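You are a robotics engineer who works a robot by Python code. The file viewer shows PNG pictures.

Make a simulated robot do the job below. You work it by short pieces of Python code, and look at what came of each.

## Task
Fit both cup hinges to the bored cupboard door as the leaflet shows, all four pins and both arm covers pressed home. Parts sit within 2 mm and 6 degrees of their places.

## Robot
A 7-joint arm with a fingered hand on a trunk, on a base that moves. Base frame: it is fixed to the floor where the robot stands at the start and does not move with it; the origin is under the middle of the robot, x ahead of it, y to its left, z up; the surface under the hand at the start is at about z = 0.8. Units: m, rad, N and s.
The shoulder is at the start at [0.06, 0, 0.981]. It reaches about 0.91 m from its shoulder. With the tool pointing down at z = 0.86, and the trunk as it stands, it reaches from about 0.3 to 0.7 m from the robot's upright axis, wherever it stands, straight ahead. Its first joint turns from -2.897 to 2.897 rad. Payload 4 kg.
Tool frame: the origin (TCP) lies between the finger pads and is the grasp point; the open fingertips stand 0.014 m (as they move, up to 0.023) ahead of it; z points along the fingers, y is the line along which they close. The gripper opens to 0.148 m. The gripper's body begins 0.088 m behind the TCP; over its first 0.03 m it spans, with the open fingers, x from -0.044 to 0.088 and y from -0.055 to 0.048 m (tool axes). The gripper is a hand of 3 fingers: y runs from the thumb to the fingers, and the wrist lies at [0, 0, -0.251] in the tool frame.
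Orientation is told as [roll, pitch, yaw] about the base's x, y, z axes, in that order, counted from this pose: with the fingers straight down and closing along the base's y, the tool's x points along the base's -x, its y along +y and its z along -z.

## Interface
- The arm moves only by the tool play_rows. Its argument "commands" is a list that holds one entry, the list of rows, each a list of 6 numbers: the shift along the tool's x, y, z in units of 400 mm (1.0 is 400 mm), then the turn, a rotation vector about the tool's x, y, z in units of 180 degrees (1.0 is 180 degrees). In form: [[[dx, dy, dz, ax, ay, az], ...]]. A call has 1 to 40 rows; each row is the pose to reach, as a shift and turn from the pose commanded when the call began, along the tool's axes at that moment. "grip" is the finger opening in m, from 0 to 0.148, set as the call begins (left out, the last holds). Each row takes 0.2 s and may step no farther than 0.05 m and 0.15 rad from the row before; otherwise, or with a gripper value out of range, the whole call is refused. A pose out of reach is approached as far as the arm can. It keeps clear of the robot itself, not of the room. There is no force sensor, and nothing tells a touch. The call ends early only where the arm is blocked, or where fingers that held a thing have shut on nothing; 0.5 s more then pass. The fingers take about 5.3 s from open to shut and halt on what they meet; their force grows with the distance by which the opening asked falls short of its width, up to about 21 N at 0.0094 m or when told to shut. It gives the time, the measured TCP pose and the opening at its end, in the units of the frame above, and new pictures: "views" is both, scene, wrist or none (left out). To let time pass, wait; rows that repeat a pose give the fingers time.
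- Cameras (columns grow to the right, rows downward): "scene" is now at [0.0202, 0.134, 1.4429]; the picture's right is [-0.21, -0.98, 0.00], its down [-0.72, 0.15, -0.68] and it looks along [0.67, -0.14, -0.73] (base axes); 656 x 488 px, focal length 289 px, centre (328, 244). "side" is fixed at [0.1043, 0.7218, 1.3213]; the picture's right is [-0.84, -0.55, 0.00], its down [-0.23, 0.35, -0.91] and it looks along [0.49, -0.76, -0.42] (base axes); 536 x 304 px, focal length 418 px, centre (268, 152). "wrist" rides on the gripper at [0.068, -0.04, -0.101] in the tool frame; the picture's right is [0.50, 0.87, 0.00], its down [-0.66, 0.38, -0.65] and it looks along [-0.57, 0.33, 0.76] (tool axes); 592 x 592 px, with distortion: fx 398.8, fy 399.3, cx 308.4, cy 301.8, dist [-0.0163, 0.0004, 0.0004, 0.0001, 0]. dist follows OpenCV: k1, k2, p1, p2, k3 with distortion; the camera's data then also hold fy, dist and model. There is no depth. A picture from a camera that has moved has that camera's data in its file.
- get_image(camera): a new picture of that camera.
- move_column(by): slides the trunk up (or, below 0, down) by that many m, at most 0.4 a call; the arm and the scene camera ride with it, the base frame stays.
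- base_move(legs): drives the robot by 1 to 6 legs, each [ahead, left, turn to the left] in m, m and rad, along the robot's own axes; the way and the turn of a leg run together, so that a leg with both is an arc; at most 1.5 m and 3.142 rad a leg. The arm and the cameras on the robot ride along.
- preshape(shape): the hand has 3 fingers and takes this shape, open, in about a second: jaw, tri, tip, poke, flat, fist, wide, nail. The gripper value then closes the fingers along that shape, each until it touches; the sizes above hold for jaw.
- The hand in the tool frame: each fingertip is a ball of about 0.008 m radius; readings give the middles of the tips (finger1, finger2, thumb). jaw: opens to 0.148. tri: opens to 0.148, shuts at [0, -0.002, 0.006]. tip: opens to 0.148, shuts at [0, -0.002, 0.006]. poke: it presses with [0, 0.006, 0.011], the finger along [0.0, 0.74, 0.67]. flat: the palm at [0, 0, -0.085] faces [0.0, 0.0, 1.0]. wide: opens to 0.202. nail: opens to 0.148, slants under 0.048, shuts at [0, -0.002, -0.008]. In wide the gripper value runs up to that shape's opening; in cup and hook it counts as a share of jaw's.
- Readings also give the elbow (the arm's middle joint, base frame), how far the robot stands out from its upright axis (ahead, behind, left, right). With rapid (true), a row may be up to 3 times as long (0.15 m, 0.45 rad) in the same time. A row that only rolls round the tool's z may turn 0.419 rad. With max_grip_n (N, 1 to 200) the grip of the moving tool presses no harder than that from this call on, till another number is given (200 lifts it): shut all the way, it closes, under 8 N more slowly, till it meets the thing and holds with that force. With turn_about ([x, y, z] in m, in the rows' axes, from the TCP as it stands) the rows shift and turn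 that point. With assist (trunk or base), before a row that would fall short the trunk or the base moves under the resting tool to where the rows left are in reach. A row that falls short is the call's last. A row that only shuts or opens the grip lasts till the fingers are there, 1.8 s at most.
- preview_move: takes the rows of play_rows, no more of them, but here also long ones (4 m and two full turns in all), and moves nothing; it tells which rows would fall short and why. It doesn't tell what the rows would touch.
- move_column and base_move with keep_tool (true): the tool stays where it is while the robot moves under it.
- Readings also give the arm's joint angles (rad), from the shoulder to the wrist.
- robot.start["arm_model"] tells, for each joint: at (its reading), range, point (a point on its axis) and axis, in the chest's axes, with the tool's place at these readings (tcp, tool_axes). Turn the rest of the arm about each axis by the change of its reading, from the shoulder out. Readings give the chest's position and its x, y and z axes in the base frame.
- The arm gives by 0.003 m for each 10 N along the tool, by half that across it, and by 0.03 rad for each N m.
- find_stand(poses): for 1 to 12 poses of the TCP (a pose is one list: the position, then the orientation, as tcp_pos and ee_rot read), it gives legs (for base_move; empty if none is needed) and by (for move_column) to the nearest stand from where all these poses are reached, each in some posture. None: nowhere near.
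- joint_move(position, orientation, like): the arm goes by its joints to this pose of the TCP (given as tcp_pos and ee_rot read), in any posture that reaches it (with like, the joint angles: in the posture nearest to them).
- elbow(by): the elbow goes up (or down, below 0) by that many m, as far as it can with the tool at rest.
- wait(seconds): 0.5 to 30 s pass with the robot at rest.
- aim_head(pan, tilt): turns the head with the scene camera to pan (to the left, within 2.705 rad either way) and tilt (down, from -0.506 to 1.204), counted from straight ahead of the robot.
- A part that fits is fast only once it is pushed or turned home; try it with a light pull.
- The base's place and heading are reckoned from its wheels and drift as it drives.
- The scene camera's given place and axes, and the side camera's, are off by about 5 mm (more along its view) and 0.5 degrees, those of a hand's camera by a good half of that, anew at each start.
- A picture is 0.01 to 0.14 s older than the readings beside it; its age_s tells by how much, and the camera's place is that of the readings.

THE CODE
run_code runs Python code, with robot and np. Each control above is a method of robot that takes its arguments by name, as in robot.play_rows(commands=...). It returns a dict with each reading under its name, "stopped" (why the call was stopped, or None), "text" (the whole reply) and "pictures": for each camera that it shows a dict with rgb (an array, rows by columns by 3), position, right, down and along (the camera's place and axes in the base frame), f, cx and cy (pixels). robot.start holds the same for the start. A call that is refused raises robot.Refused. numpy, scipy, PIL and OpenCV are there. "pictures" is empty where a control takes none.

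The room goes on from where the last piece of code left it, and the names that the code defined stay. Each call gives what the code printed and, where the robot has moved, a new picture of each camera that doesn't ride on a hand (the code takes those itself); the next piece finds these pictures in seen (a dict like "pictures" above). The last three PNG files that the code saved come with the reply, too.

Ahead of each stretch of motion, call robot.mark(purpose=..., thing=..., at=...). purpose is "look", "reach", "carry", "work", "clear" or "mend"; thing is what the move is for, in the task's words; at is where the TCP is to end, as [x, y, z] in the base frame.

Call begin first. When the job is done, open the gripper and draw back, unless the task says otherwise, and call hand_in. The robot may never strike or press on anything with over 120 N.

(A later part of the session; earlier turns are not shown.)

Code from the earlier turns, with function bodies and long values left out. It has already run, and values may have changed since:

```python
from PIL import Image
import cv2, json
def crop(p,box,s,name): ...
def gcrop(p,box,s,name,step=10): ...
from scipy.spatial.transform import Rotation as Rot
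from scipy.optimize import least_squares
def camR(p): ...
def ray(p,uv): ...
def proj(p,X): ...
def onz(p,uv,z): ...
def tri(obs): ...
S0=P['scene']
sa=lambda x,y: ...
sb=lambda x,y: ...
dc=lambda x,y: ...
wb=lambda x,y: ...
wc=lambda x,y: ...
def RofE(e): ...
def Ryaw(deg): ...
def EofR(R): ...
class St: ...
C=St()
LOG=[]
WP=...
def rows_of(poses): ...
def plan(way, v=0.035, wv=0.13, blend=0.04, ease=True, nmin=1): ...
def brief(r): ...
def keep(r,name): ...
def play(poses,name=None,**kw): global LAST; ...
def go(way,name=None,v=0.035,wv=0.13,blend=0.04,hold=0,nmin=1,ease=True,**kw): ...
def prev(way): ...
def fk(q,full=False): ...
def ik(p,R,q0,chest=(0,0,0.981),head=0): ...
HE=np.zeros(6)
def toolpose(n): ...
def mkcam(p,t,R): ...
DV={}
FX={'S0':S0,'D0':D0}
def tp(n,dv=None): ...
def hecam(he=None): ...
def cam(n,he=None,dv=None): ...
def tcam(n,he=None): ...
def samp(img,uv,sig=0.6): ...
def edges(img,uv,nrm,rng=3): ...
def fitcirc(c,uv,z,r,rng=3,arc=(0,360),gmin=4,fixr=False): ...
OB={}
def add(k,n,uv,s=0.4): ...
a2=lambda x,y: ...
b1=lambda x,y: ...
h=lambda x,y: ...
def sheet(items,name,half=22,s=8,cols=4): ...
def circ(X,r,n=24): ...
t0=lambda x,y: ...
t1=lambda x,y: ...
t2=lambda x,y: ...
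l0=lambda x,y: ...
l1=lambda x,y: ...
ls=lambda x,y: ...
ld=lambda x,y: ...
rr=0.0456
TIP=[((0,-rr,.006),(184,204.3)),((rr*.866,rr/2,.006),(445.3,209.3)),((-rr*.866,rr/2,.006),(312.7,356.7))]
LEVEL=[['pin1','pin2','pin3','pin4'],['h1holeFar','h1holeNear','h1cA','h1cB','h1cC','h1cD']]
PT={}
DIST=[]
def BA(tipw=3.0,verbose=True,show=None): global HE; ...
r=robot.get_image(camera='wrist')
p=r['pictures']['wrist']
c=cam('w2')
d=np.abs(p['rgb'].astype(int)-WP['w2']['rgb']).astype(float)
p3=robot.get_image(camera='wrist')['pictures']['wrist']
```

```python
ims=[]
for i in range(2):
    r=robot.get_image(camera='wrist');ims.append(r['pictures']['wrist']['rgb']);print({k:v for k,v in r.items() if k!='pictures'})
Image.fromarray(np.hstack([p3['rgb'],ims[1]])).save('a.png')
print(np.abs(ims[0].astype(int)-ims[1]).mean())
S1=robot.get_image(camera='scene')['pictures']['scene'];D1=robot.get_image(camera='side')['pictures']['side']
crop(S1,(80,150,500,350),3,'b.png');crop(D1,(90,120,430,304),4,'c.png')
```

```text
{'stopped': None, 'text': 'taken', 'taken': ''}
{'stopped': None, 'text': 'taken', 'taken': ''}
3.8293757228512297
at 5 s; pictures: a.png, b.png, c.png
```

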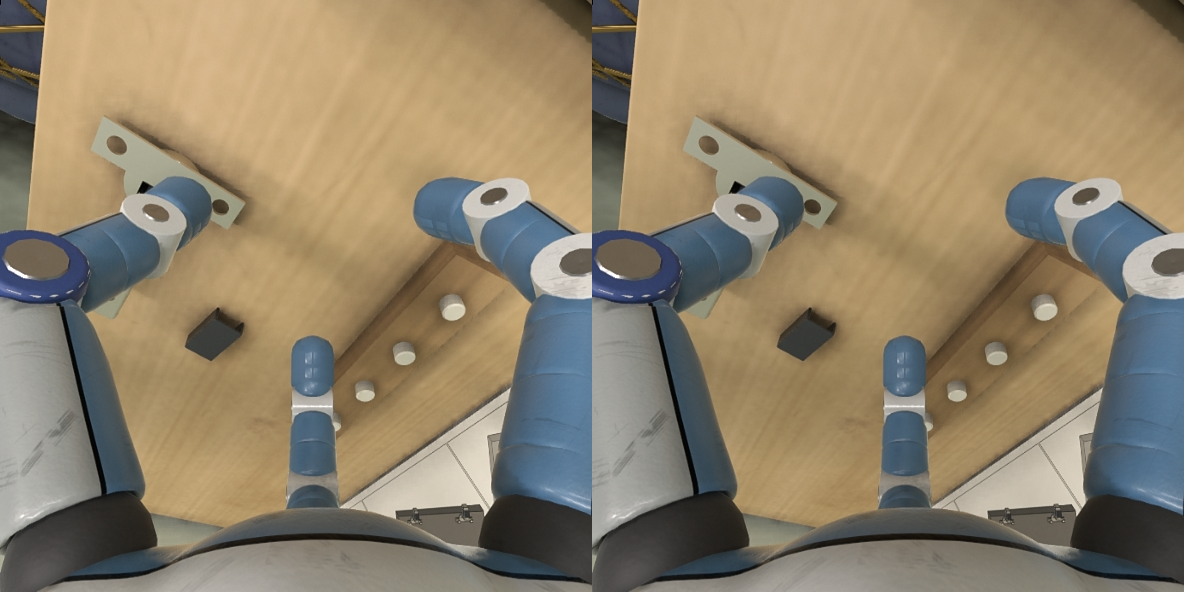

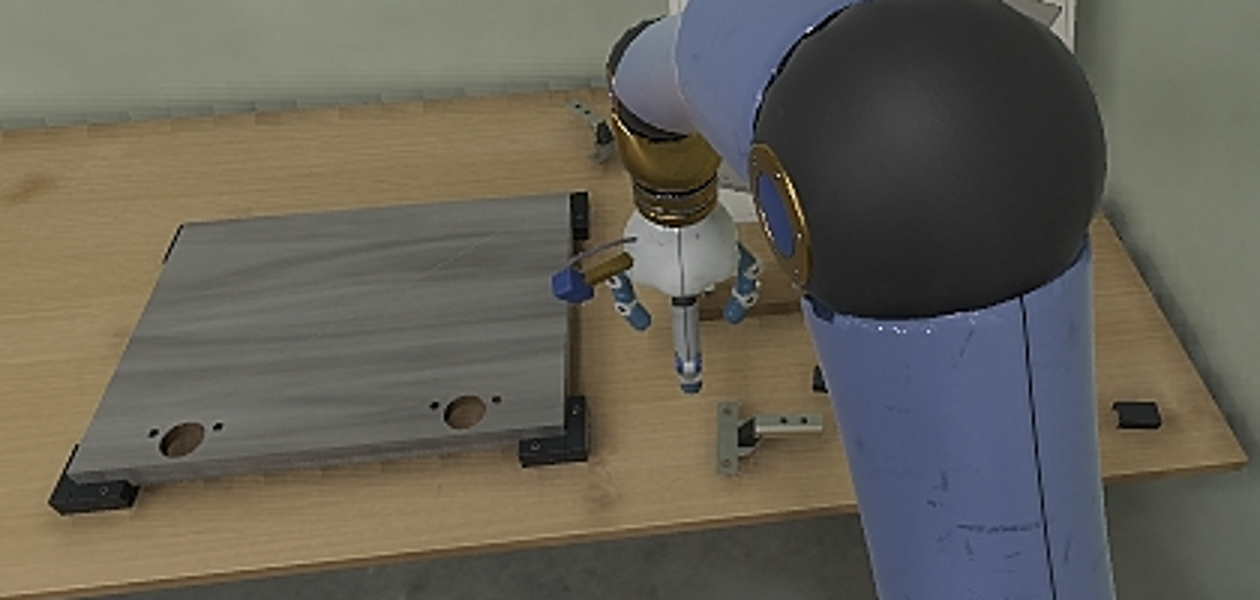

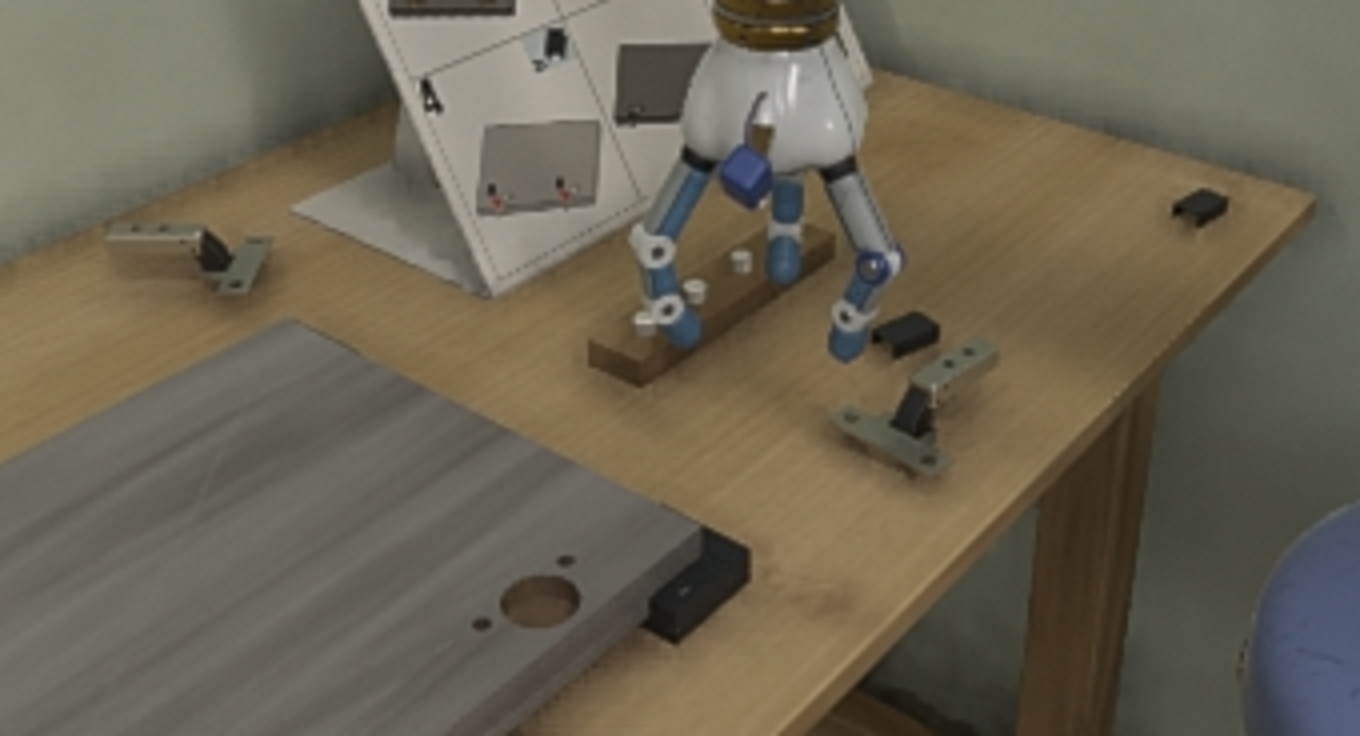

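```python
import time
H1w2={k:OB[k].pop('w2') for k in list(OB) if k.startswith('h1') and 'w2' in OB[k]}
keep(r,'w2b')
FX['S1']=S1
print(S1['position'],S1['along'],S0['position'],S0['along'])
for k in ('pin1','pin2','pin3'):
    o=fitcirc(cam('w2b'),OB[k]['w2'][0],.8235,.0064,rng=2);print(o[0]-OB[k]['w2'][0]);add(k,'w2b',o[0],.4)
def track(a,b,uvs,win=15):
    A=cv2.cvtColor(a,cv2.COLOR_RGB2GRAY).astype(float);B=cv2.cvtColor(b,cv2.COLOR_RGB2GRAY).astype(float);B*=A.mean()/B.mean()
    q,st,er=cv2.calcOpticalFlowPyrLK(A.astype('uint8'),np.clip(B,0,255).astype('uint8'),np.float32(uvs)-.5,None,winSize=(win,win),maxLevel=0);return q+.5
for k in OB:
    if 'w2' in OB[k] and not k.startswith('pin'):
        add(k,'w2b',track(WP['w2']['rgb'],WP['w2b']['rgb'],[OB[k]['w2'][0]])[0],OB[k]['w2'][1]*1.4)
HE=np.zeros(6);DV.clear()
BA(100,False)
BA(3)
o=fitcirc(cam('w2b'),(116.5,145.5),PT['h1holeFar'][2],.0042);print(o)
crop(WP['w2b'],(70,100,270,330),5,'a.png')
```

```text
[0.0203 0.1341 1.4429] [ 0.6656 -0.141  -0.7329] [0.0202 0.134  1.4429] [ 0.6656 -0.1409 -0.7329]
[-0.2446  0.3661]
[-0.2501  0.2876]
[-0.2653  0.2393]
cost 12.35620324975369 286 147 HE [ 1.7452 -2.3841 -0.553  -4.0643 -0.4662 -1.507 ] sd [1.1468 1.1973 2.6921 2.1504 2.6816 2.8513]
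tips [array([-1.4, 10. ]), array([-1. ,  5.7]), array([-0.9,  6.3])]
cost 13.914921700139566 286 147 HE [ 0.6554 -2.0749 -2.9    -3.321  -0.3136 -2.4048] sd [0.7658 0.7335 1.1905 2.0089 2.0603 2.5234]
D0 [ 2.8 -2.9 -0.1 -1.7  7.5  0.6]
S0 [ 0.4  0.2 -0.4  3.8  2.2  1.2]
w0 [-0.  -0.  -0.1  0.1  0.3  0.1]
w1 [-0.2 -0.1 -0.1 -0.5 -0.  -0. ]
w2 [ 0.   0.   0.2 -0.1  0.  -0.1]
w2b [ 0.1  0.1  0.   0.1 -0.1  0.1]
pin1 [0.5803 0.0542 0.8241] [0.6 0.6 1.3] {'S0': 0.1, 'D0': 0.1, 'w0': 0.2, 'w2': 0.1, 'w1': 0.3, 'w2b': 0.1}
pin2 [0.5762 0.0097 0.8241] [0.5 0.6 1.3] {'S0': 0.1, 'D0': 0.2, 'w0': 0.1, 'w2': 0.1, 'w1': 0.2, 'w2b': 0.0}
pin3 [ 0.5721 -0.0348  0.8241] [0.5 0.6 1.3] {'S0': 0.1, 'D0': 0.1, 'w0': 0.1, 'w2': 0.1, 'w1': 0.2, 'w2b': 0.1}
pin4 [ 0.5682 -0.0795  0.8241] [0.6 0.7 1.3] {'S0': 0.1, 'D0': 0.0, 'w0': 0.1, 'w1': 0.0}
h1holeFar [0.5053 0.1343 0.8108] [0.7 0.7 1.6] {'S0': 0.3, 'D0': 0.1, 'w0': 0.2, 'w1': 0.0}
h1holeNear [0.4538 0.1401 0.8108] [0.7 0.7 1.6] {'S0': 0.2, 'D0': 0.5, 'w0': 0.1, 'w1': 0.0}
h1s1 [0.4743 0.09   0.835 ] [0.7 0.6 1.5] {'S0': 0.1, 'D0': 0.3, 'w0': 0.1, 'w1': 0.1}
h1s2 [0.4725 0.0731 0.8349] [0.6 0.6 1.5] {'S0': 0.2, 'D0': 0.4, 'w0': 0.4, 'w1': 0.1}
h2s1 [0.8765 0.1447 0.8323] [3.7 2.1 3.2] {'S0': 0.2, 'D0': 0.1}
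h2s2 [0.8897 0.1545 0.833 ] [3.8 2.1 3.2] {'S0': 0.0, 'D0': 0.0}
dR_r [0.4826 0.255  0.8325] [1.6 1.4 2.2] {'S0': 0.1, 'D0': 0.1}
dR_l [0.4879 0.3065 0.8316] [1.7 1.5 2.3] {'S0': 0.1, 'D0': 0.0}
dR_c [0.4757 0.2815 0.8318] [1.6 1.4 2.2] {'S0': 0.1, 'D0': 0.0}
door_nr [0.4467 0.2003 0.8304] [1.4 1.3 2. ] {'S0': 0.1, 'D0': 0.0}
door_fr [0.7368 0.1751 0.8308] [2.7 1.7 2.7] {'S0': 0.2, 'D0': 0.1}
h1cB [0.5152 0.1423 0.8108] [0.8 0.7 1.6] {'w1': 0.1, 'w0': 0.7}
h1cC [0.5134 0.1246 0.8108] [0.8 0.7 1.6] {'w1': 0.1, 'w0': 0.5}
c1FR [ 0.4665 -0.0593  0.8095] [0.5 0.7 1.3] {'w0': 0.3, 'w1': 0.0, 'w2': 0.1, 'w2b': 0.2}
c1FL [ 0.4785 -0.026   0.8096] [0.5 0.7 1.3] {'w0': 0.2, 'w1': 0.3, 'w2': 0.2, 'w2b': 0.2}
c1NR [ 0.4468 -0.052   0.8092] [0.5 0.8 1.3] {'w0': 0.4, 'w1': 0.5, 'w2': 0.2, 'w2b': 0.2}
c1NL [ 0.4589 -0.0186  0.8085] [0.5 0.7 1.3] {'w0': 0.3, 'w1': 0.5, 'w2': 0.1, 'w2b': 0.4}
c1NLb [ 0.4588 -0.019   0.7978] [0.5 0.8 1.4] {'w1': 0.1, 'w2': 0.1, 'w0': 0.3, 'w2b': 0.2}
c1FLb [ 0.4786 -0.0259  0.7984] [0.6 1.1 1.7] {'w1': 0.5, 'w2': 0.2, 'w2b': 0.5}
c1NRb [ 0.4465 -0.0521  0.7985] [0.5 0.8 1.3] {'w1': 0.2, 'w2': 0.3, 'w0': 0.1, 'w2b': 0.3}
l_cross [ 0.7477 -0.0924  0.9219] [1.3 0.9 1.5] {'w0': 0.4, 'w1': 0.3}
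l_faL [ 0.6792 -0.2275  0.8259] [1.2 0.9 1.6] {'w0': 0.1, 'w1': 0.3, 'S0': 0.3, 'D0': 0.3}
l_faTL [ 0.722  -0.2313  0.9031] [1.2 0.9 1.5] {'w0': 0.4, 'w1': 0.5, 'S0': 0.2, 'D0': 0.4}
l_d5L [ 0.708  -0.0935  0.8538] [1.  0.9 1.5] {'w0': 0.2, 'w1': 0.2, 'w2': 0.2, 'w2b': 0.2}
l_d5T [ 0.728  -0.1276  0.8966] [1.2 0.9 1.5] {'w0': 0.1, 'w1': 0.1}
l_div1 [ 0.6825 -0.0862  0.8092] [0.9 0.8 1.5] {'w0': 0.2, 'w1': 0.2, 'w2': 0.0, 'w2b': 0.1}
l_div2 [ 0.6704 -0.2191  0.8097] [1.2 0.9 1.6] {'w0': 0.1, 'w1': 0.1}
l_d4R [ 0.6921 -0.0492  0.8201] [1.2 0.8 1.7] {'w0': 0.0, 'w1': 0.0}
l_d1 [ 0.7572 -0.0552  0.9337] [1.3 0.9 1.5] {'w0': 0.1, 'w1': 0.0}
l_faR [ 0.6705 -0.3485  0.8237] [2.9 4.1 3. ] {'w1': 0.2, 'S0': 0.2, 'D0': 0.4}
l_faTR [ 0.7133 -0.3508  0.9021] [3.1 3.8 2.4] {'w1': 0.1, 'S0': 0.1, 'D0': 0.3}
tips [array([0.7, 3.2]), array([-1.2, -0.9]), array([-0.4,  0.6])]
(array([116.8323, 145.4885]), array([0.3918, 0.0697, 0.8108]), np.float64(0.004274248457900294), np.float64(0.041573446445633544))
at 5 s; pictures: a.png
```

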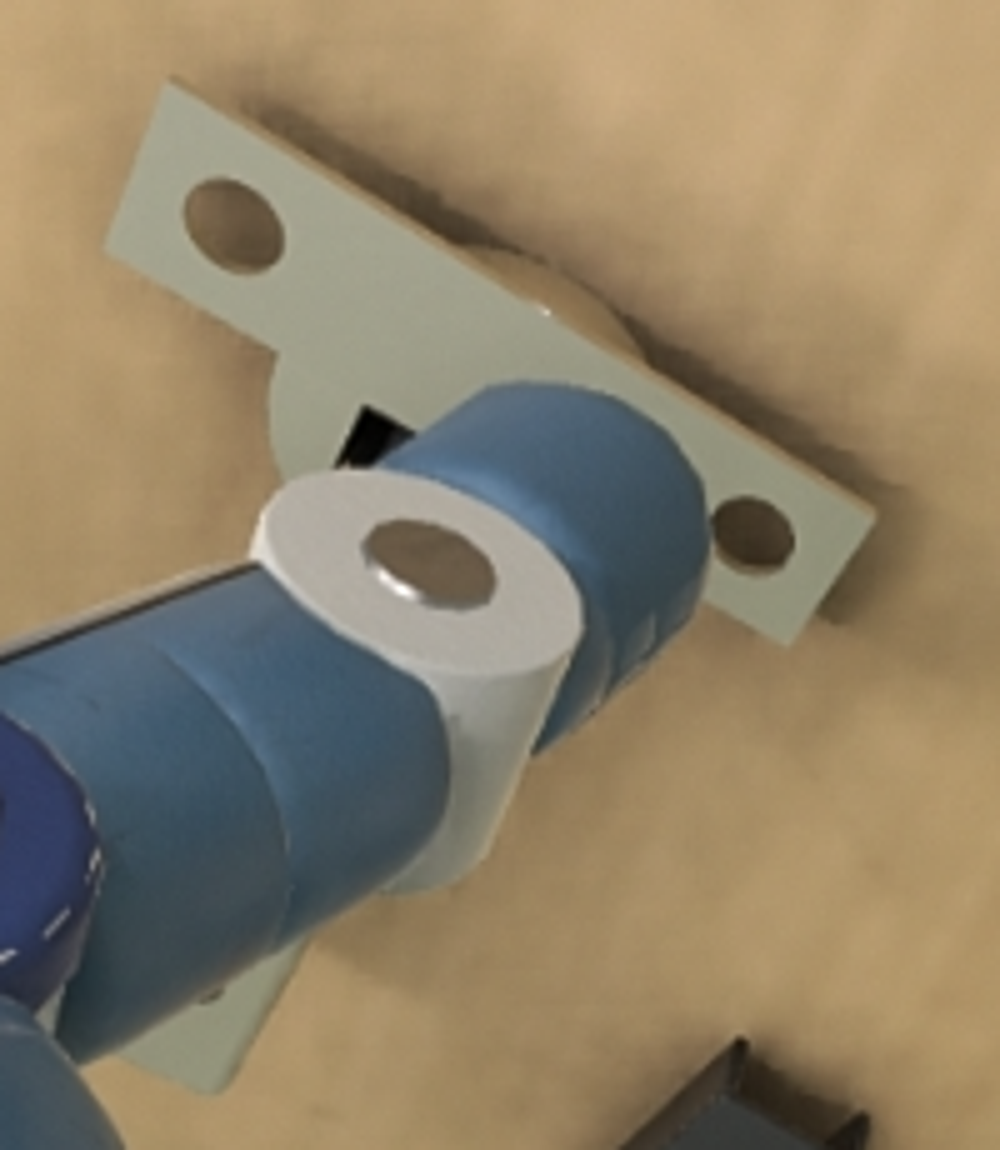

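```python
c=cam('w2');zf=.8108;za=.835
A=onz(c,H1w2['h1holeNear'][0],zf);B=onz(c,H1w2['h1holeFar'][0],zf);M=(A+B)/2;ey=(A-B)/np.linalg.norm(A-B);ex=np.cross(ey,[0,0,1]);print(np.linalg.norm(A-B),ex)
loc=lambda X:np.round(np.array([(X-M)@ex,(X-M)@ey,X[2]-zf])*1e3,1)
for k in ('h1cA','h1cB','h1cC','h1cD'):print(k,loc(onz(c,H1w2[k][0],zf)))
for k in ('h1s1','h1s2'):print(k,loc(onz(c,H1w2[k][0],za)))
rim=np.array([loc(onz(c,a2(*u),zf))[:2] for u in [(271,317),(255,365),(250,415),(258,468),(280,508),(470,591),(520,570),(556,540),(579,508)]])
s=least_squares(lambda a:np.linalg.norm(rim-a[:2],axis=1)-a[2],[-9,0,17]);print('rim',s.x,s.fun)
for u in [(288,585),(430,655),(58,1005),(182,1063)]:print('arm',loc(onz(c,a2(*u),za-.0005)))
c0=cam('w0');A=PT['h1holeNear'];B=PT['h1holeFar'];M=(A+B)/2;ey=(A-B)/np.linalg.norm(A-B);ex=np.cross(ey,[0,0,1])
print('s',loc(PT['h1s1']),loc(PT['h1s2']))
T=onz(c0,wc(333,262),za-.0005);print('arm end',loc(T),loc(onz(c0,wc(222,358),za-.0005)))
for dz in (.010,.012,.014,.016):print(dz,(proj(c0,T-[0,0,dz])-[425,300])*12)
c=cam('w2b');n5=lambda x,y:(70+x/5,100+y/5)
A=fitcirc(c,n5(234,227),zf,.0042)[1];B=fitcirc(c,n5(753,536),zf,.0042,rng=2)[1];M=(A+B)/2;ey=(A-B)/np.linalg.norm(A-B);ex=np.cross(ey,[0,0,1])
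print(A,B,np.linalg.norm(A-B),np.degrees(np.arctan2(ex[1],ex[0])),M-ex*0.0475,loc(onz(c,n5(220,1098),za)))
```

```text
0.05186736652692932 [ 0.112   0.9937 -0.    ]
h1cA [ 8.9 34.9  0. ]
h1cB [  8.9 -34.9   0. ]
h1cC [ -8.9 -35.    0. ]
h1cD [-8.9 34.8  0. ]
h1s1 [-47.4  -0.   24.2]
h1s2 [-64.4  -0.   24.2]
rim [-8.8753 -0.0742 18.9475] [ 0.0294  0.0048  0.0819  0.1462 -0.346   0.1095  0.1407  0.0539 -0.2204]
arm [-24.2   8.3  23.7]
arm [-23.3  -7.3  23.7]
arm [-79.9   8.2  23.7]
arm [-80.2  -8.1  23.7]
s [-47.5  -0.1  24.2] [-64.4  -0.2  24.1]
arm end [-81.3   8.5  23.7] [-79.7  -7.3  23.7]
0.01 [306.4304 193.8048]
0.012 [301.2132 180.4179]
0.014 [296.0277 167.1132]
0.016 [290.8734 153.89  ]
[0.3917 0.0697 0.8108] [0.4422 0.058  0.8108] 0.05181777114543549 77.05363862012062 [0.4064 0.0176 0.8108] [-79.1  -8.   24.2]
at 5 s; pictures: none, as the robot has not moved
```

```python
def play(poses,name=None,**kw):
    global LAST
    r=robot.play_rows(commands=[rows_of(poses)],**kw); LAST=r
    C.p=np.array(poses[-1][0],float);C.e=np.array(poses[-1][1],float)
    LOG.append((C.p.copy(),C.e.copy(),{k:v for k,v in r.items() if k!='pictures'})); brief(r)
    if r['stopped']: print(r['text'])
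    if name: time.sleep(0.35); keep(robot.get_image(camera='wrist'),name)
    return r
G=M-ex*0.048-ey*0.0053;G[2]=0.8355;print(G)
robot.mark(purpose='reach',thing='near cup hinge',at=G.tolist())
go([((G[0]+.004,G[1]+.004,0.878),-103),((G[0],G[1],0.86),-103)],name='w3',grip=0.05,v=0.025)
crop(WP['w3'],(0,0,592,592),2,'a.png')
```

```text
[0.4114 0.0159 0.8355]
t 7.2 tcp [0.4108, 0.0154, 0.8596] rot [0.0, -0.003, -1.794] open 0.0487 stopped None
  cmd [0.4114 0.0159 0.86  ] [   0.    0. -103.] err mm [-0.6 -0.5 -0.4]
  tips [[0.0282, 0.0163, 0.0063], [-0.0277, 0.0162, 0.0064], [0.0004, -0.034, 0.0061]] q [-0.3, 0.175, -0.276, 2.164, 0.061, 0.812, 0.209]
at 7 s; pictures: scene, side, a.png
```

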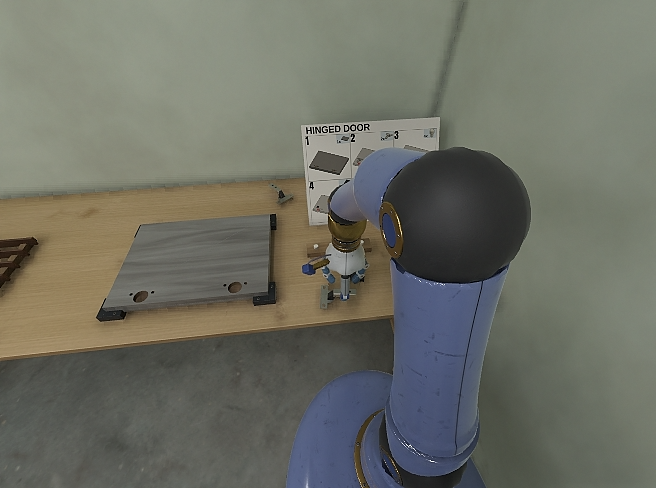

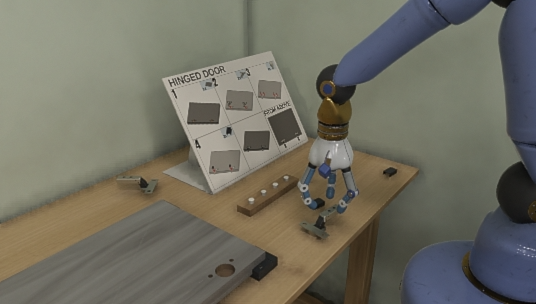

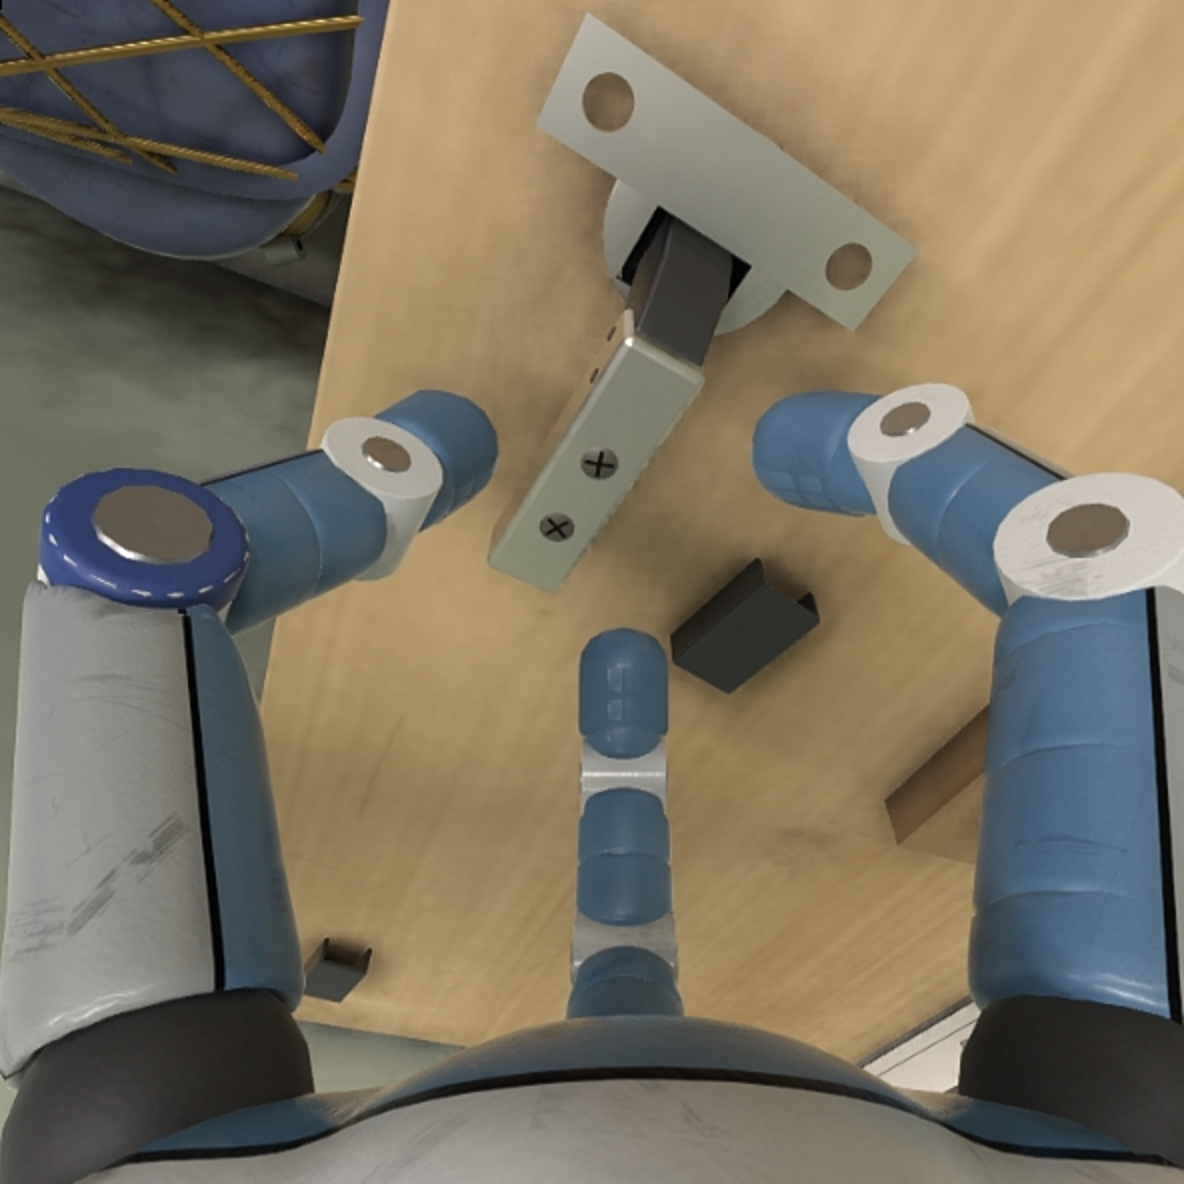

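```python
def seg(a,b,n,m=0.08):
    a=np.array(a,float);b=np.array(b,float);t=np.linspace(m,1-m,n)[:,None];return np.c_[a+(b-a)*t,np.tile((b-a)/np.linalg.norm(b-a),(n,1))]
def arc(c,r,n,a0=0,a1=360):
    th=np.radians(np.linspace(a0,a1,n,endpoint=(a1-a0<360)));return np.c_[np.array(c,float)+r*np.c_[np.cos(th),np.sin(th),0*th],-np.sin(th),np.cos(th),0*th]
def mm(m): m=np.vstack(m);m[:,:3]/=1e3;return m
def fitmodel(c,model,t,R,free=(0,1,2,3,4,5),rngs=(6,4,2,1.5),gmin=3,mask=None):
    t=np.array(t,float);R=np.array(R);free=list(free)
    for rng in rngs:
        X=t+model[:,:3]@R.T;u=proj(c,X);T=proj(c,X+1e-5*model[:,3:]@R.T)-u;n=np.c_[T[:,1],-T[:,0]];n/=np.linalg.norm(n,axis=1)[:,None]
        e,g=edges(c['rgb'],u,n,rng);ok=g>gmin
        if mask is not None: ok&=~mask[np.clip(e[:,1].astype(int),0,591),np.clip(e[:,0].astype(int),0,591)]
        def up(a):
            d=np.zeros(6);d[free]=a;return t+d[:3],Rot.from_rotvec(d[3:]).as_matrix()@R
        def f(a):
            t2,R2=up(a);return ((proj(c,t2+model[ok,:3]@R2.T)-e[ok])*n[ok]).sum(1)
        s=least_squares(f,np.zeros(len(free)),loss='cauchy',f_scale=max(.3,rng/5),x_scale=1e-3);t,R=up(s.x)
    return t,R,(round(float(np.median(abs(s.fun))),2),int(ok.sum()))
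def bluemask(img,d=3):
    f=img.astype(int);return cv2.dilate(((f[...,2]-f[...,0])>22).astype('uint8'),np.ones((2*d+1,2*d+1)))>0
def overlay(c,Xs,box,s,name):
    from PIL import ImageDraw
    im=Image.fromarray(c['rgb']).crop(box);im=im.resize((int(im.width*s),int(im.height*s)),Image.BICUBIC);d=ImageDraw.Draw(im)
    for X,col in zip(Xs,[(255,0,0),(0,255,0),(255,255,0),(0,255,255),(255,0,255)]*3):
        for u in proj(c,np.atleast_2d(X)):
            x,y=(u[0]-box[0])*s,(u[1]-box[1])*s;d.ellipse([x-1,y-1,x+1,y+1],fill=col)
    im.save(name)
def Rz(d): return Rot.from_euler('z',d,degrees=True).as_matrix()
def eul(R): return np.round(Rot.from_matrix(R).as_euler('xyz',degrees=True),2)
c=cam('w3')
print(fitcirc(c,h(599,464),za,.0035,rng=2),fitcirc(c,h(557,527),za,.0035,rng=2))
HM=mm([seg((9,-35,0),(9,35,0),30),seg((9,35,0),(-9,35,0),10),seg((9,-35,0),(-9,-35,0),10),seg((-9,35,0),(-9,19,0),8),seg((-9,-35,0),(-9,-19,0),8),arc((0,26,0),4.25,24),arc((0,-26,0),4.25,24),arc((-9,0,0),19,8,95,140),arc((-9,0,0),19,8,225,265),arc((-47.5,0,24.2),3.3,16),arc((-64.5,0,24.2),3.3,16)])
t,R,q=fitmodel(c,HM,M,Rz(77),mask=bluemask(c['rgb']));print(M,t,eul(R),q)
tt,Rt=tp('w3');print('in tool',Rt.T@(t-tt),Rt.T@(t+R@[-.048,0,.0242]-tt))
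overlay(c,[t+HM[:,:3]@R.T],(220,0,480,320),4,'a.png')
H1=(t,R)
```

```text
(array([299.7977, 231.8032]), array([0.4049, 0.0171, 0.835 ]), np.float64(0.0034520207586611275), np.float64(0.03846882439150542)) (array([278.5337, 263.829 ]), array([0.401 , 0.0006, 0.835 ]), np.float64(0.00342559215107646), np.float64(0.043278221797854066))
[0.417  0.0639 0.8108] [0.4158 0.0632 0.8107] [ 0.34  0.04 76.67] (0.16, 161)
in tool [ 0.0477 -0.0056  0.0488] [-0.0004 -0.0058  0.0247]
at 7 s; pictures: a.png
```

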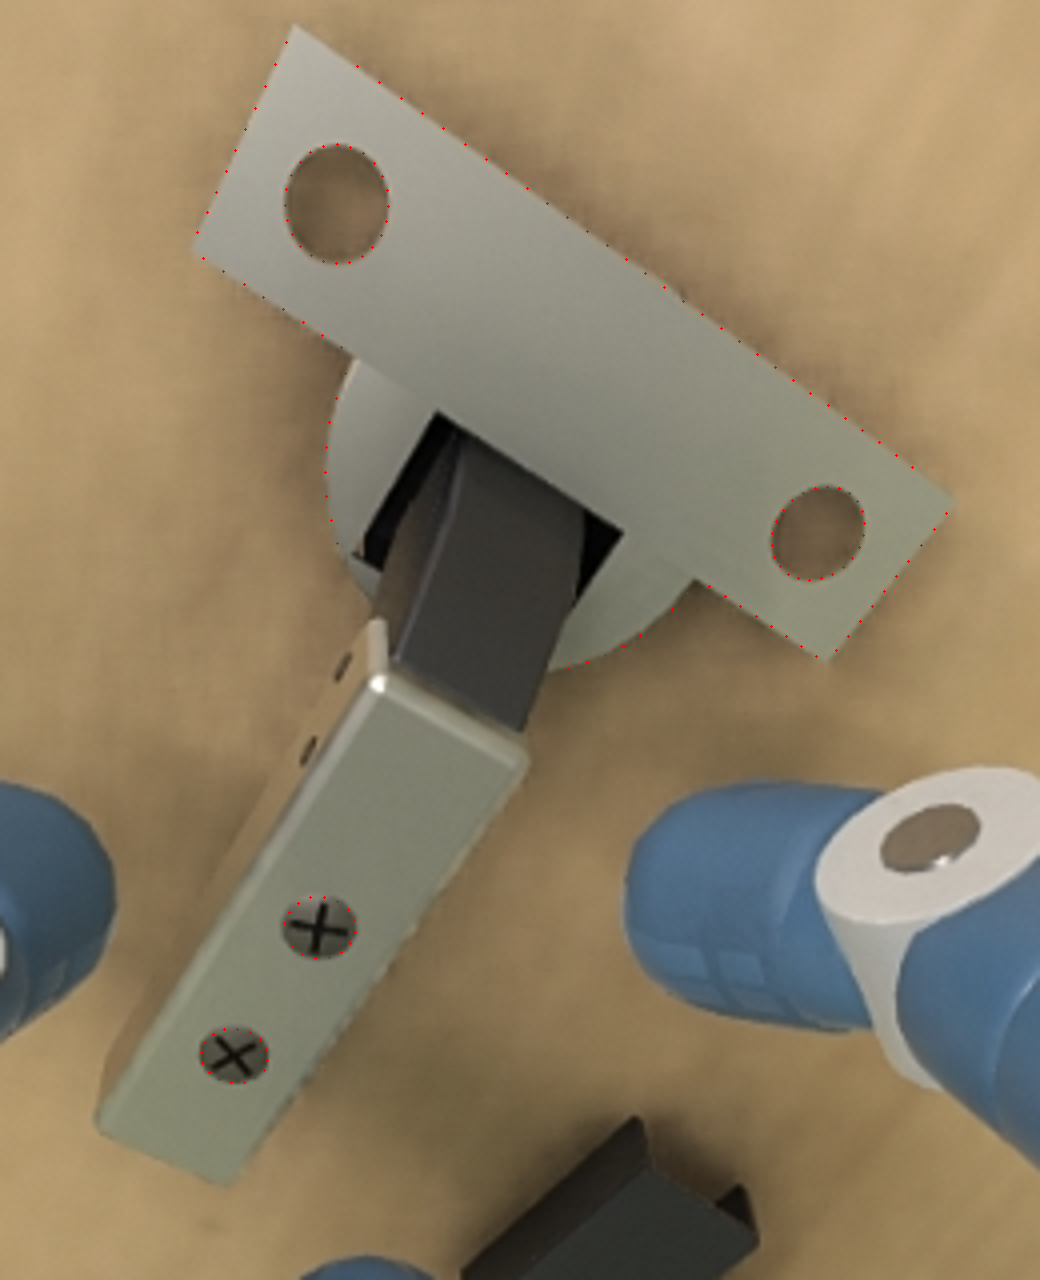

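```python
HM=mm([seg((9,-35,0),(9,35,0),30),seg((9,35,0),(-9,35,0),10),seg((9,-35,0),(-9,-35,0),10),seg((-9,35,0),(-9,19,0),8),seg((-9,-35,0),(-9,-19,0),8),arc((0,26,0),4.25,24),arc((0,-26,0),4.25,24),arc((-9,0,0),19,8,95,140),arc((-9,0,0),19,8,225,265),arc((-47.4,0,24.2),3.45,16),arc((-64.4,0,24.2),3.45,16)])
G=t+R@[-.048,-.0053,0];G[2]=.8355
go([(G,-103.2)],v=0.012,grip=0.042)
play([(C.p,C.e)]*6,name='w4',grip=0.019)
def hinge_in(n,t,R,show=True,**kw):
    c=cam(n);t,R,q=fitmodel(c,HM,t,R,mask=bluemask(c['rgb']),**kw);tt,Rt=tp(n)
    a=Rt.T@(t-tt);B=Rt.T@R
    print(n,'hinge',t,eul(R),q,'in tool',a*1e3,eul(np.diag([1,-1,-1])@B))
    if show: overlay(c,[t+HM[:,:3]@R.T],(100,0,540,440),2.7,'a.png')
    return t,R,a,B
H=hinge_in('w4',*H1,rngs=(10,6,4,2,1.5))
```

```text
t 8.5 tcp [0.4093, 0.014, 0.8343] rot [-0.002, -0.004, -1.805] open 0.0424 stopped None
  cmd [0.4099 0.0153 0.8355] [   0.     0.  -103.2] err mm [-0.6 -1.3 -1.2]
  tips [[0.0254, 0.0146, 0.006], [-0.0249, 0.014, 0.006], [-0.0001, -0.0296, 0.0052]] q [-0.291, 0.223, -0.271, 2.194, 0.084, 0.737, 0.199]
t 11.0 tcp [0.4094, 0.0139, 0.8347] rot [-0.002, -0.004, -1.805] open 0.0221 stopped None
  cmd [0.4099 0.0153 0.8355] [   0.     0.  -103.2] err mm [-0.5 -1.4 -0.8]
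  tips [[0.0068, 0.0087, 0.0022], [-0.0071, 0.0091, 0.0014], [-0.0004, -0.0197, 0.0062]] q [-0.291, 0.222, -0.271, 2.194, 0.084, 0.737, 0.199]
w4 hinge [0.4168 0.062  0.8122] [-5.93 -1.94 76.94] (0.17, 160) in tool [47.7832 -3.4388 22.8307] [-5.99 -2.08  0.27]
at 11 s; pictures: scene, side, a.png
```

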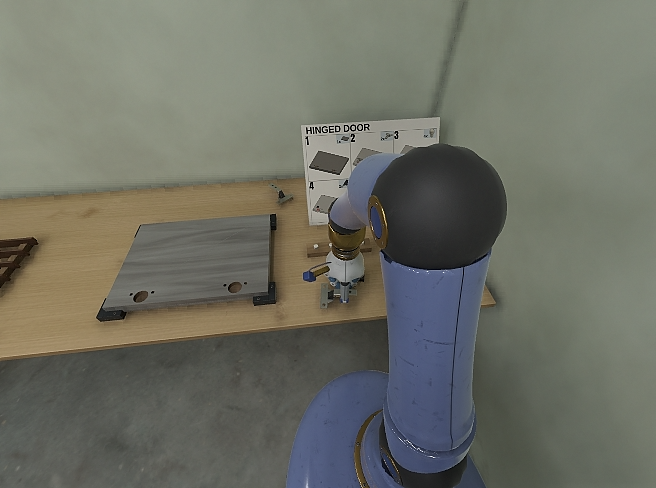

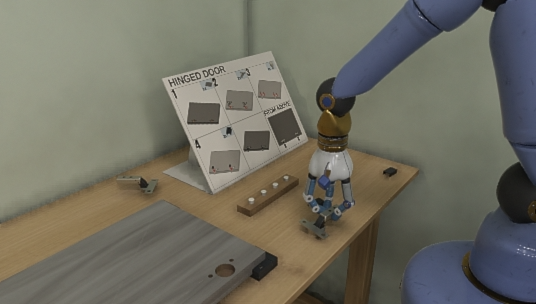

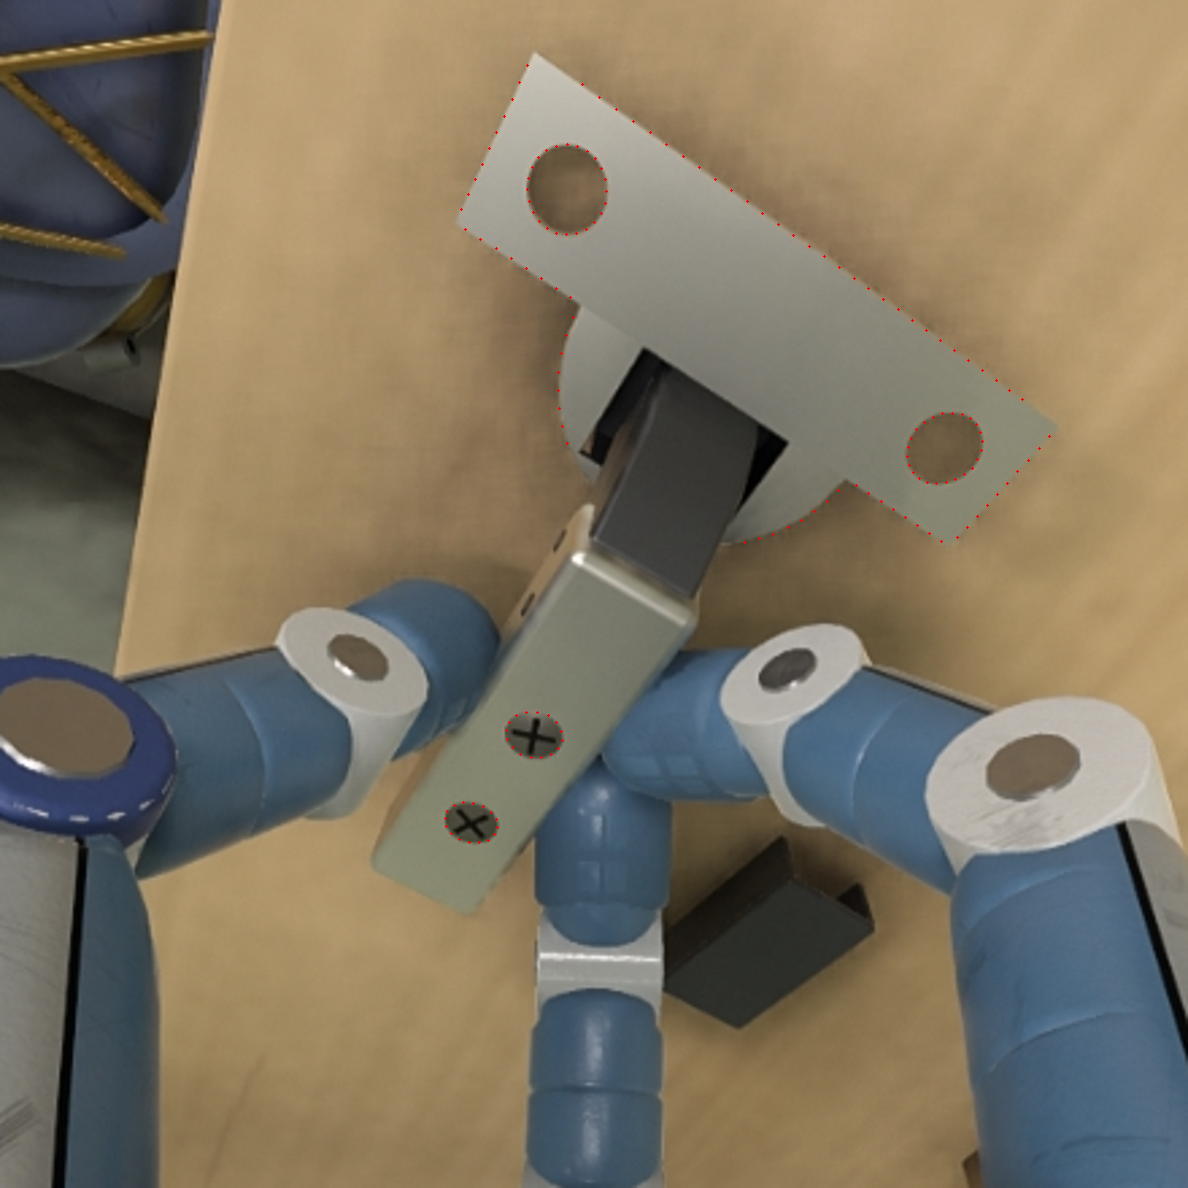

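```python
robot.mark(purpose='carry',thing='near cup hinge to the right bore',at=[0.438,0.288,0.857])
go([(C.p+[0.003,0.01,0.05],-105)],name='w5',v=0.014)
def hinge_held(n,H,**kw):
    tt,Rt=tp(n);return hinge_in(n,tt+Rt@H[2],Rt@H[3],**kw)
H=hinge_held('w5',H,rngs=(10,6,4,2,1.5))
def simcam(p,e):
    R=RofE([0,0,np.radians(e)] if np.isscalar(e) else e);a,B=hecam();return mkcam(WP['w5'],np.array(p)+R@a,R@B)
for p,y in [((0.47,0.225,0.905),-186),((0.47,0.23,0.90),-175),((0.46,0.23,0.895),-186),((0.475,0.22,0.895),-180)]:
    print(p,y,np.round(proj(simcam(p,y),np.array([PT['dR_r'],PT['dR_c'],PT['dR_l']]))).tolist())
```

```text
t 12.7 tcp [0.4143, 0.0258, 0.8853] rot [-0.003, 0.001, -1.832] open 0.0229 stopped None
  cmd [0.4129 0.0253 0.8855] [   0.    0. -105.] err mm [ 1.4  0.5 -0.2]
  tips [[0.0066, 0.0076, 0.002], [-0.0072, 0.0084, 0.0028], [-0.0004, -0.0197, 0.0062]] q [-0.321, 0.133, -0.269, 2.117, 0.047, 0.899, 0.288]
w5 hinge [0.4215 0.0713 0.8587] [-6.47  2.58 75.26] (0.18, 157) in tool [46.2552 -3.7191 26.8254] [-6.56  2.64  0.28]
(0.47, 0.225, 0.905) -186 [[261.0, 132.0], [197.0, 120.0], [142.0, 63.0]]
(0.47, 0.23, 0.9) -175 [[281.0, 133.0], [217.0, 109.0], [171.0, 38.0]]
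(0.46, 0.23, 0.895) -186 [[279.0, 122.0], [210.0, 109.0], [152.0, 46.0]]
(0.475, 0.22, 0.895) -180 [[249.0, 139.0], [181.0, 120.0], [126.0, 53.0]]
at 13 s; pictures: scene, side, a.png
```

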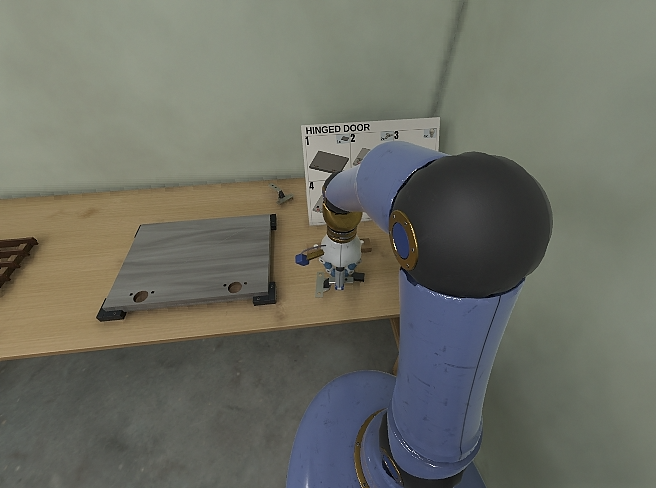

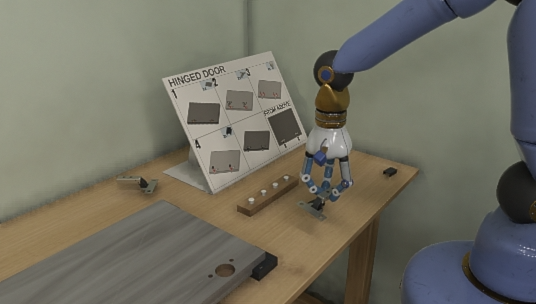

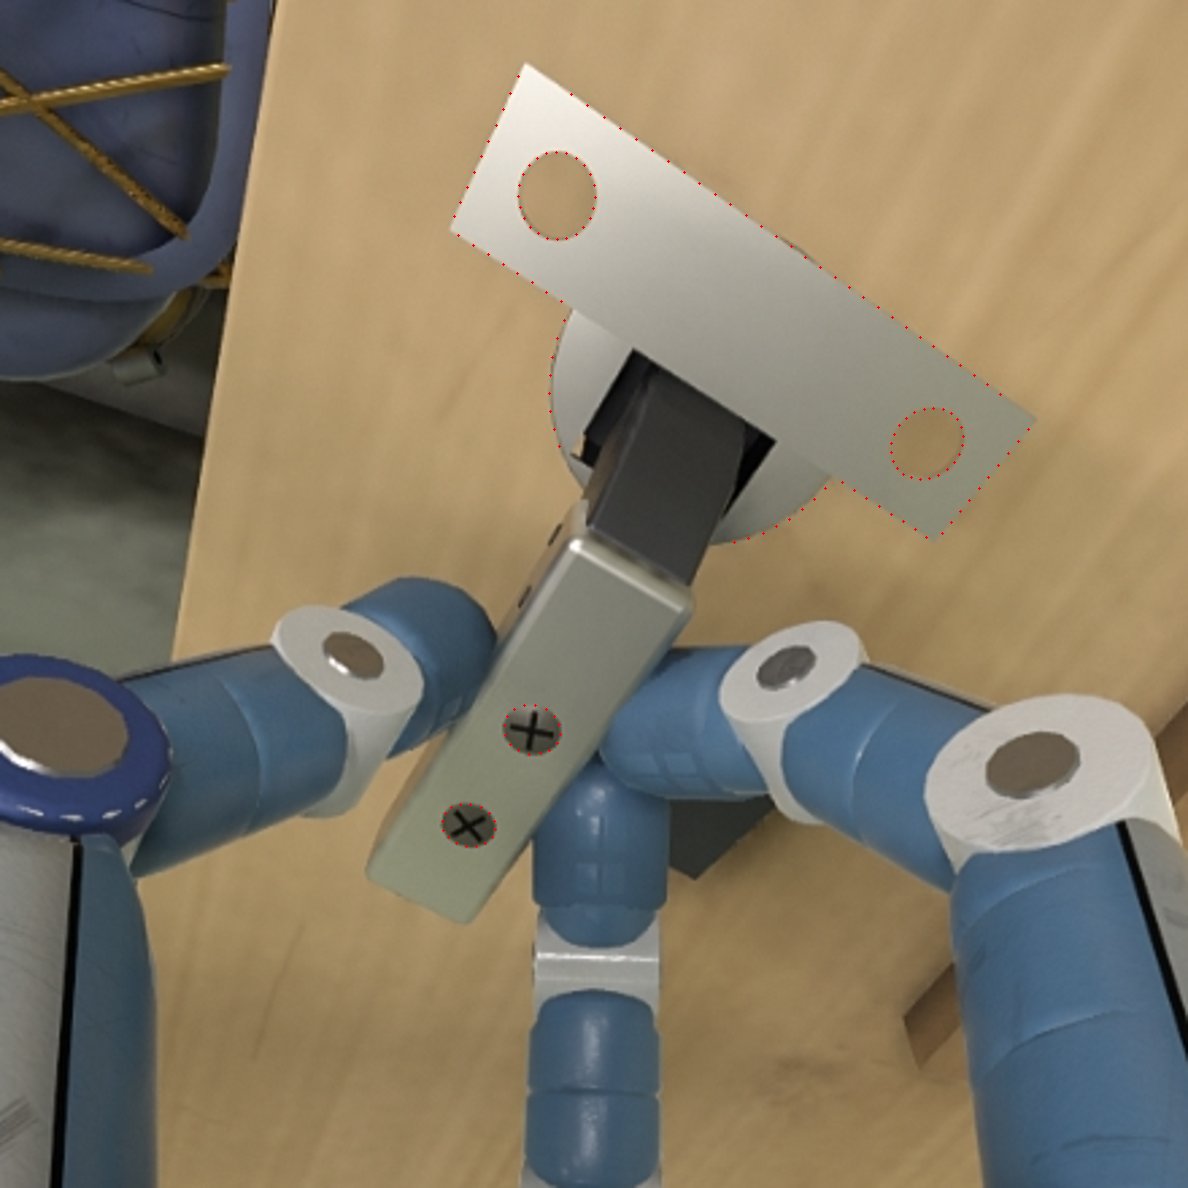

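```python
def near_e(R,ref=None):
    e=EofR(R);ref=C.e[2] if ref is None else np.radians(ref);e[2]+=2*np.pi*np.round((ref-e[2])/(2*np.pi));return e
def tool_for(t,R,H,ref=None):
    Rt=R@H[3].T;return np.array(t)-Rt@H[2],near_e(Rt,ref)
p,e=tool_for((0.4853,0.2808,0.832),Rz(-5.5),H,-186);print(p,np.degrees(e))
e2=near_e(Rz(5)@RofE(e),-180)
print(np.round(proj(simcam((0.468,0.225,0.897),e2),np.array([PT['dR_r'],PT['dR_c'],PT['dR_l']]))).tolist())
go([((0.45,0.13,0.905),(C.e+e2)/2),((0.468,0.225,0.897),e2)],name='w6',v=0.03,wv=0.12)
H=hinge_held('w6',H,rngs=(10,6,4,2,1.5),show=False)
crop(WP['w6'],(0,0,592,592),2,'a.png')
```

```text
[0.4375 0.2791 0.8561] [  -6.5773    2.5925 -186.0777]
[[280.0, 142.0], [217.0, 123.0], [171.0, 60.0]]
t 16.0 tcp [0.468, 0.2253, 0.8962] rot [-0.117, 0.041, 3.121] open 0.0224 stopped None
  cmd [0.468 0.225 0.897] [  -6.5773    2.5925 -181.0777] err mm [ 0.   0.3 -0.8]
  tips [[0.0066, 0.0076, 0.002], [-0.0072, 0.0084, 0.0028], [-0.0004, -0.0197, 0.0062]] q [-0.735, 0.365, -0.342, 1.78, 0.257, 0.944, 1.862]
w6 hinge [0.5148 0.2308 0.8719] [-0.09  0.27 -0.64] (0.1, 161) in tool [46.2278 -3.5601 26.8865] [-6.73  2.77  0.17]
at 16 s; pictures: scene, side, a.png
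```

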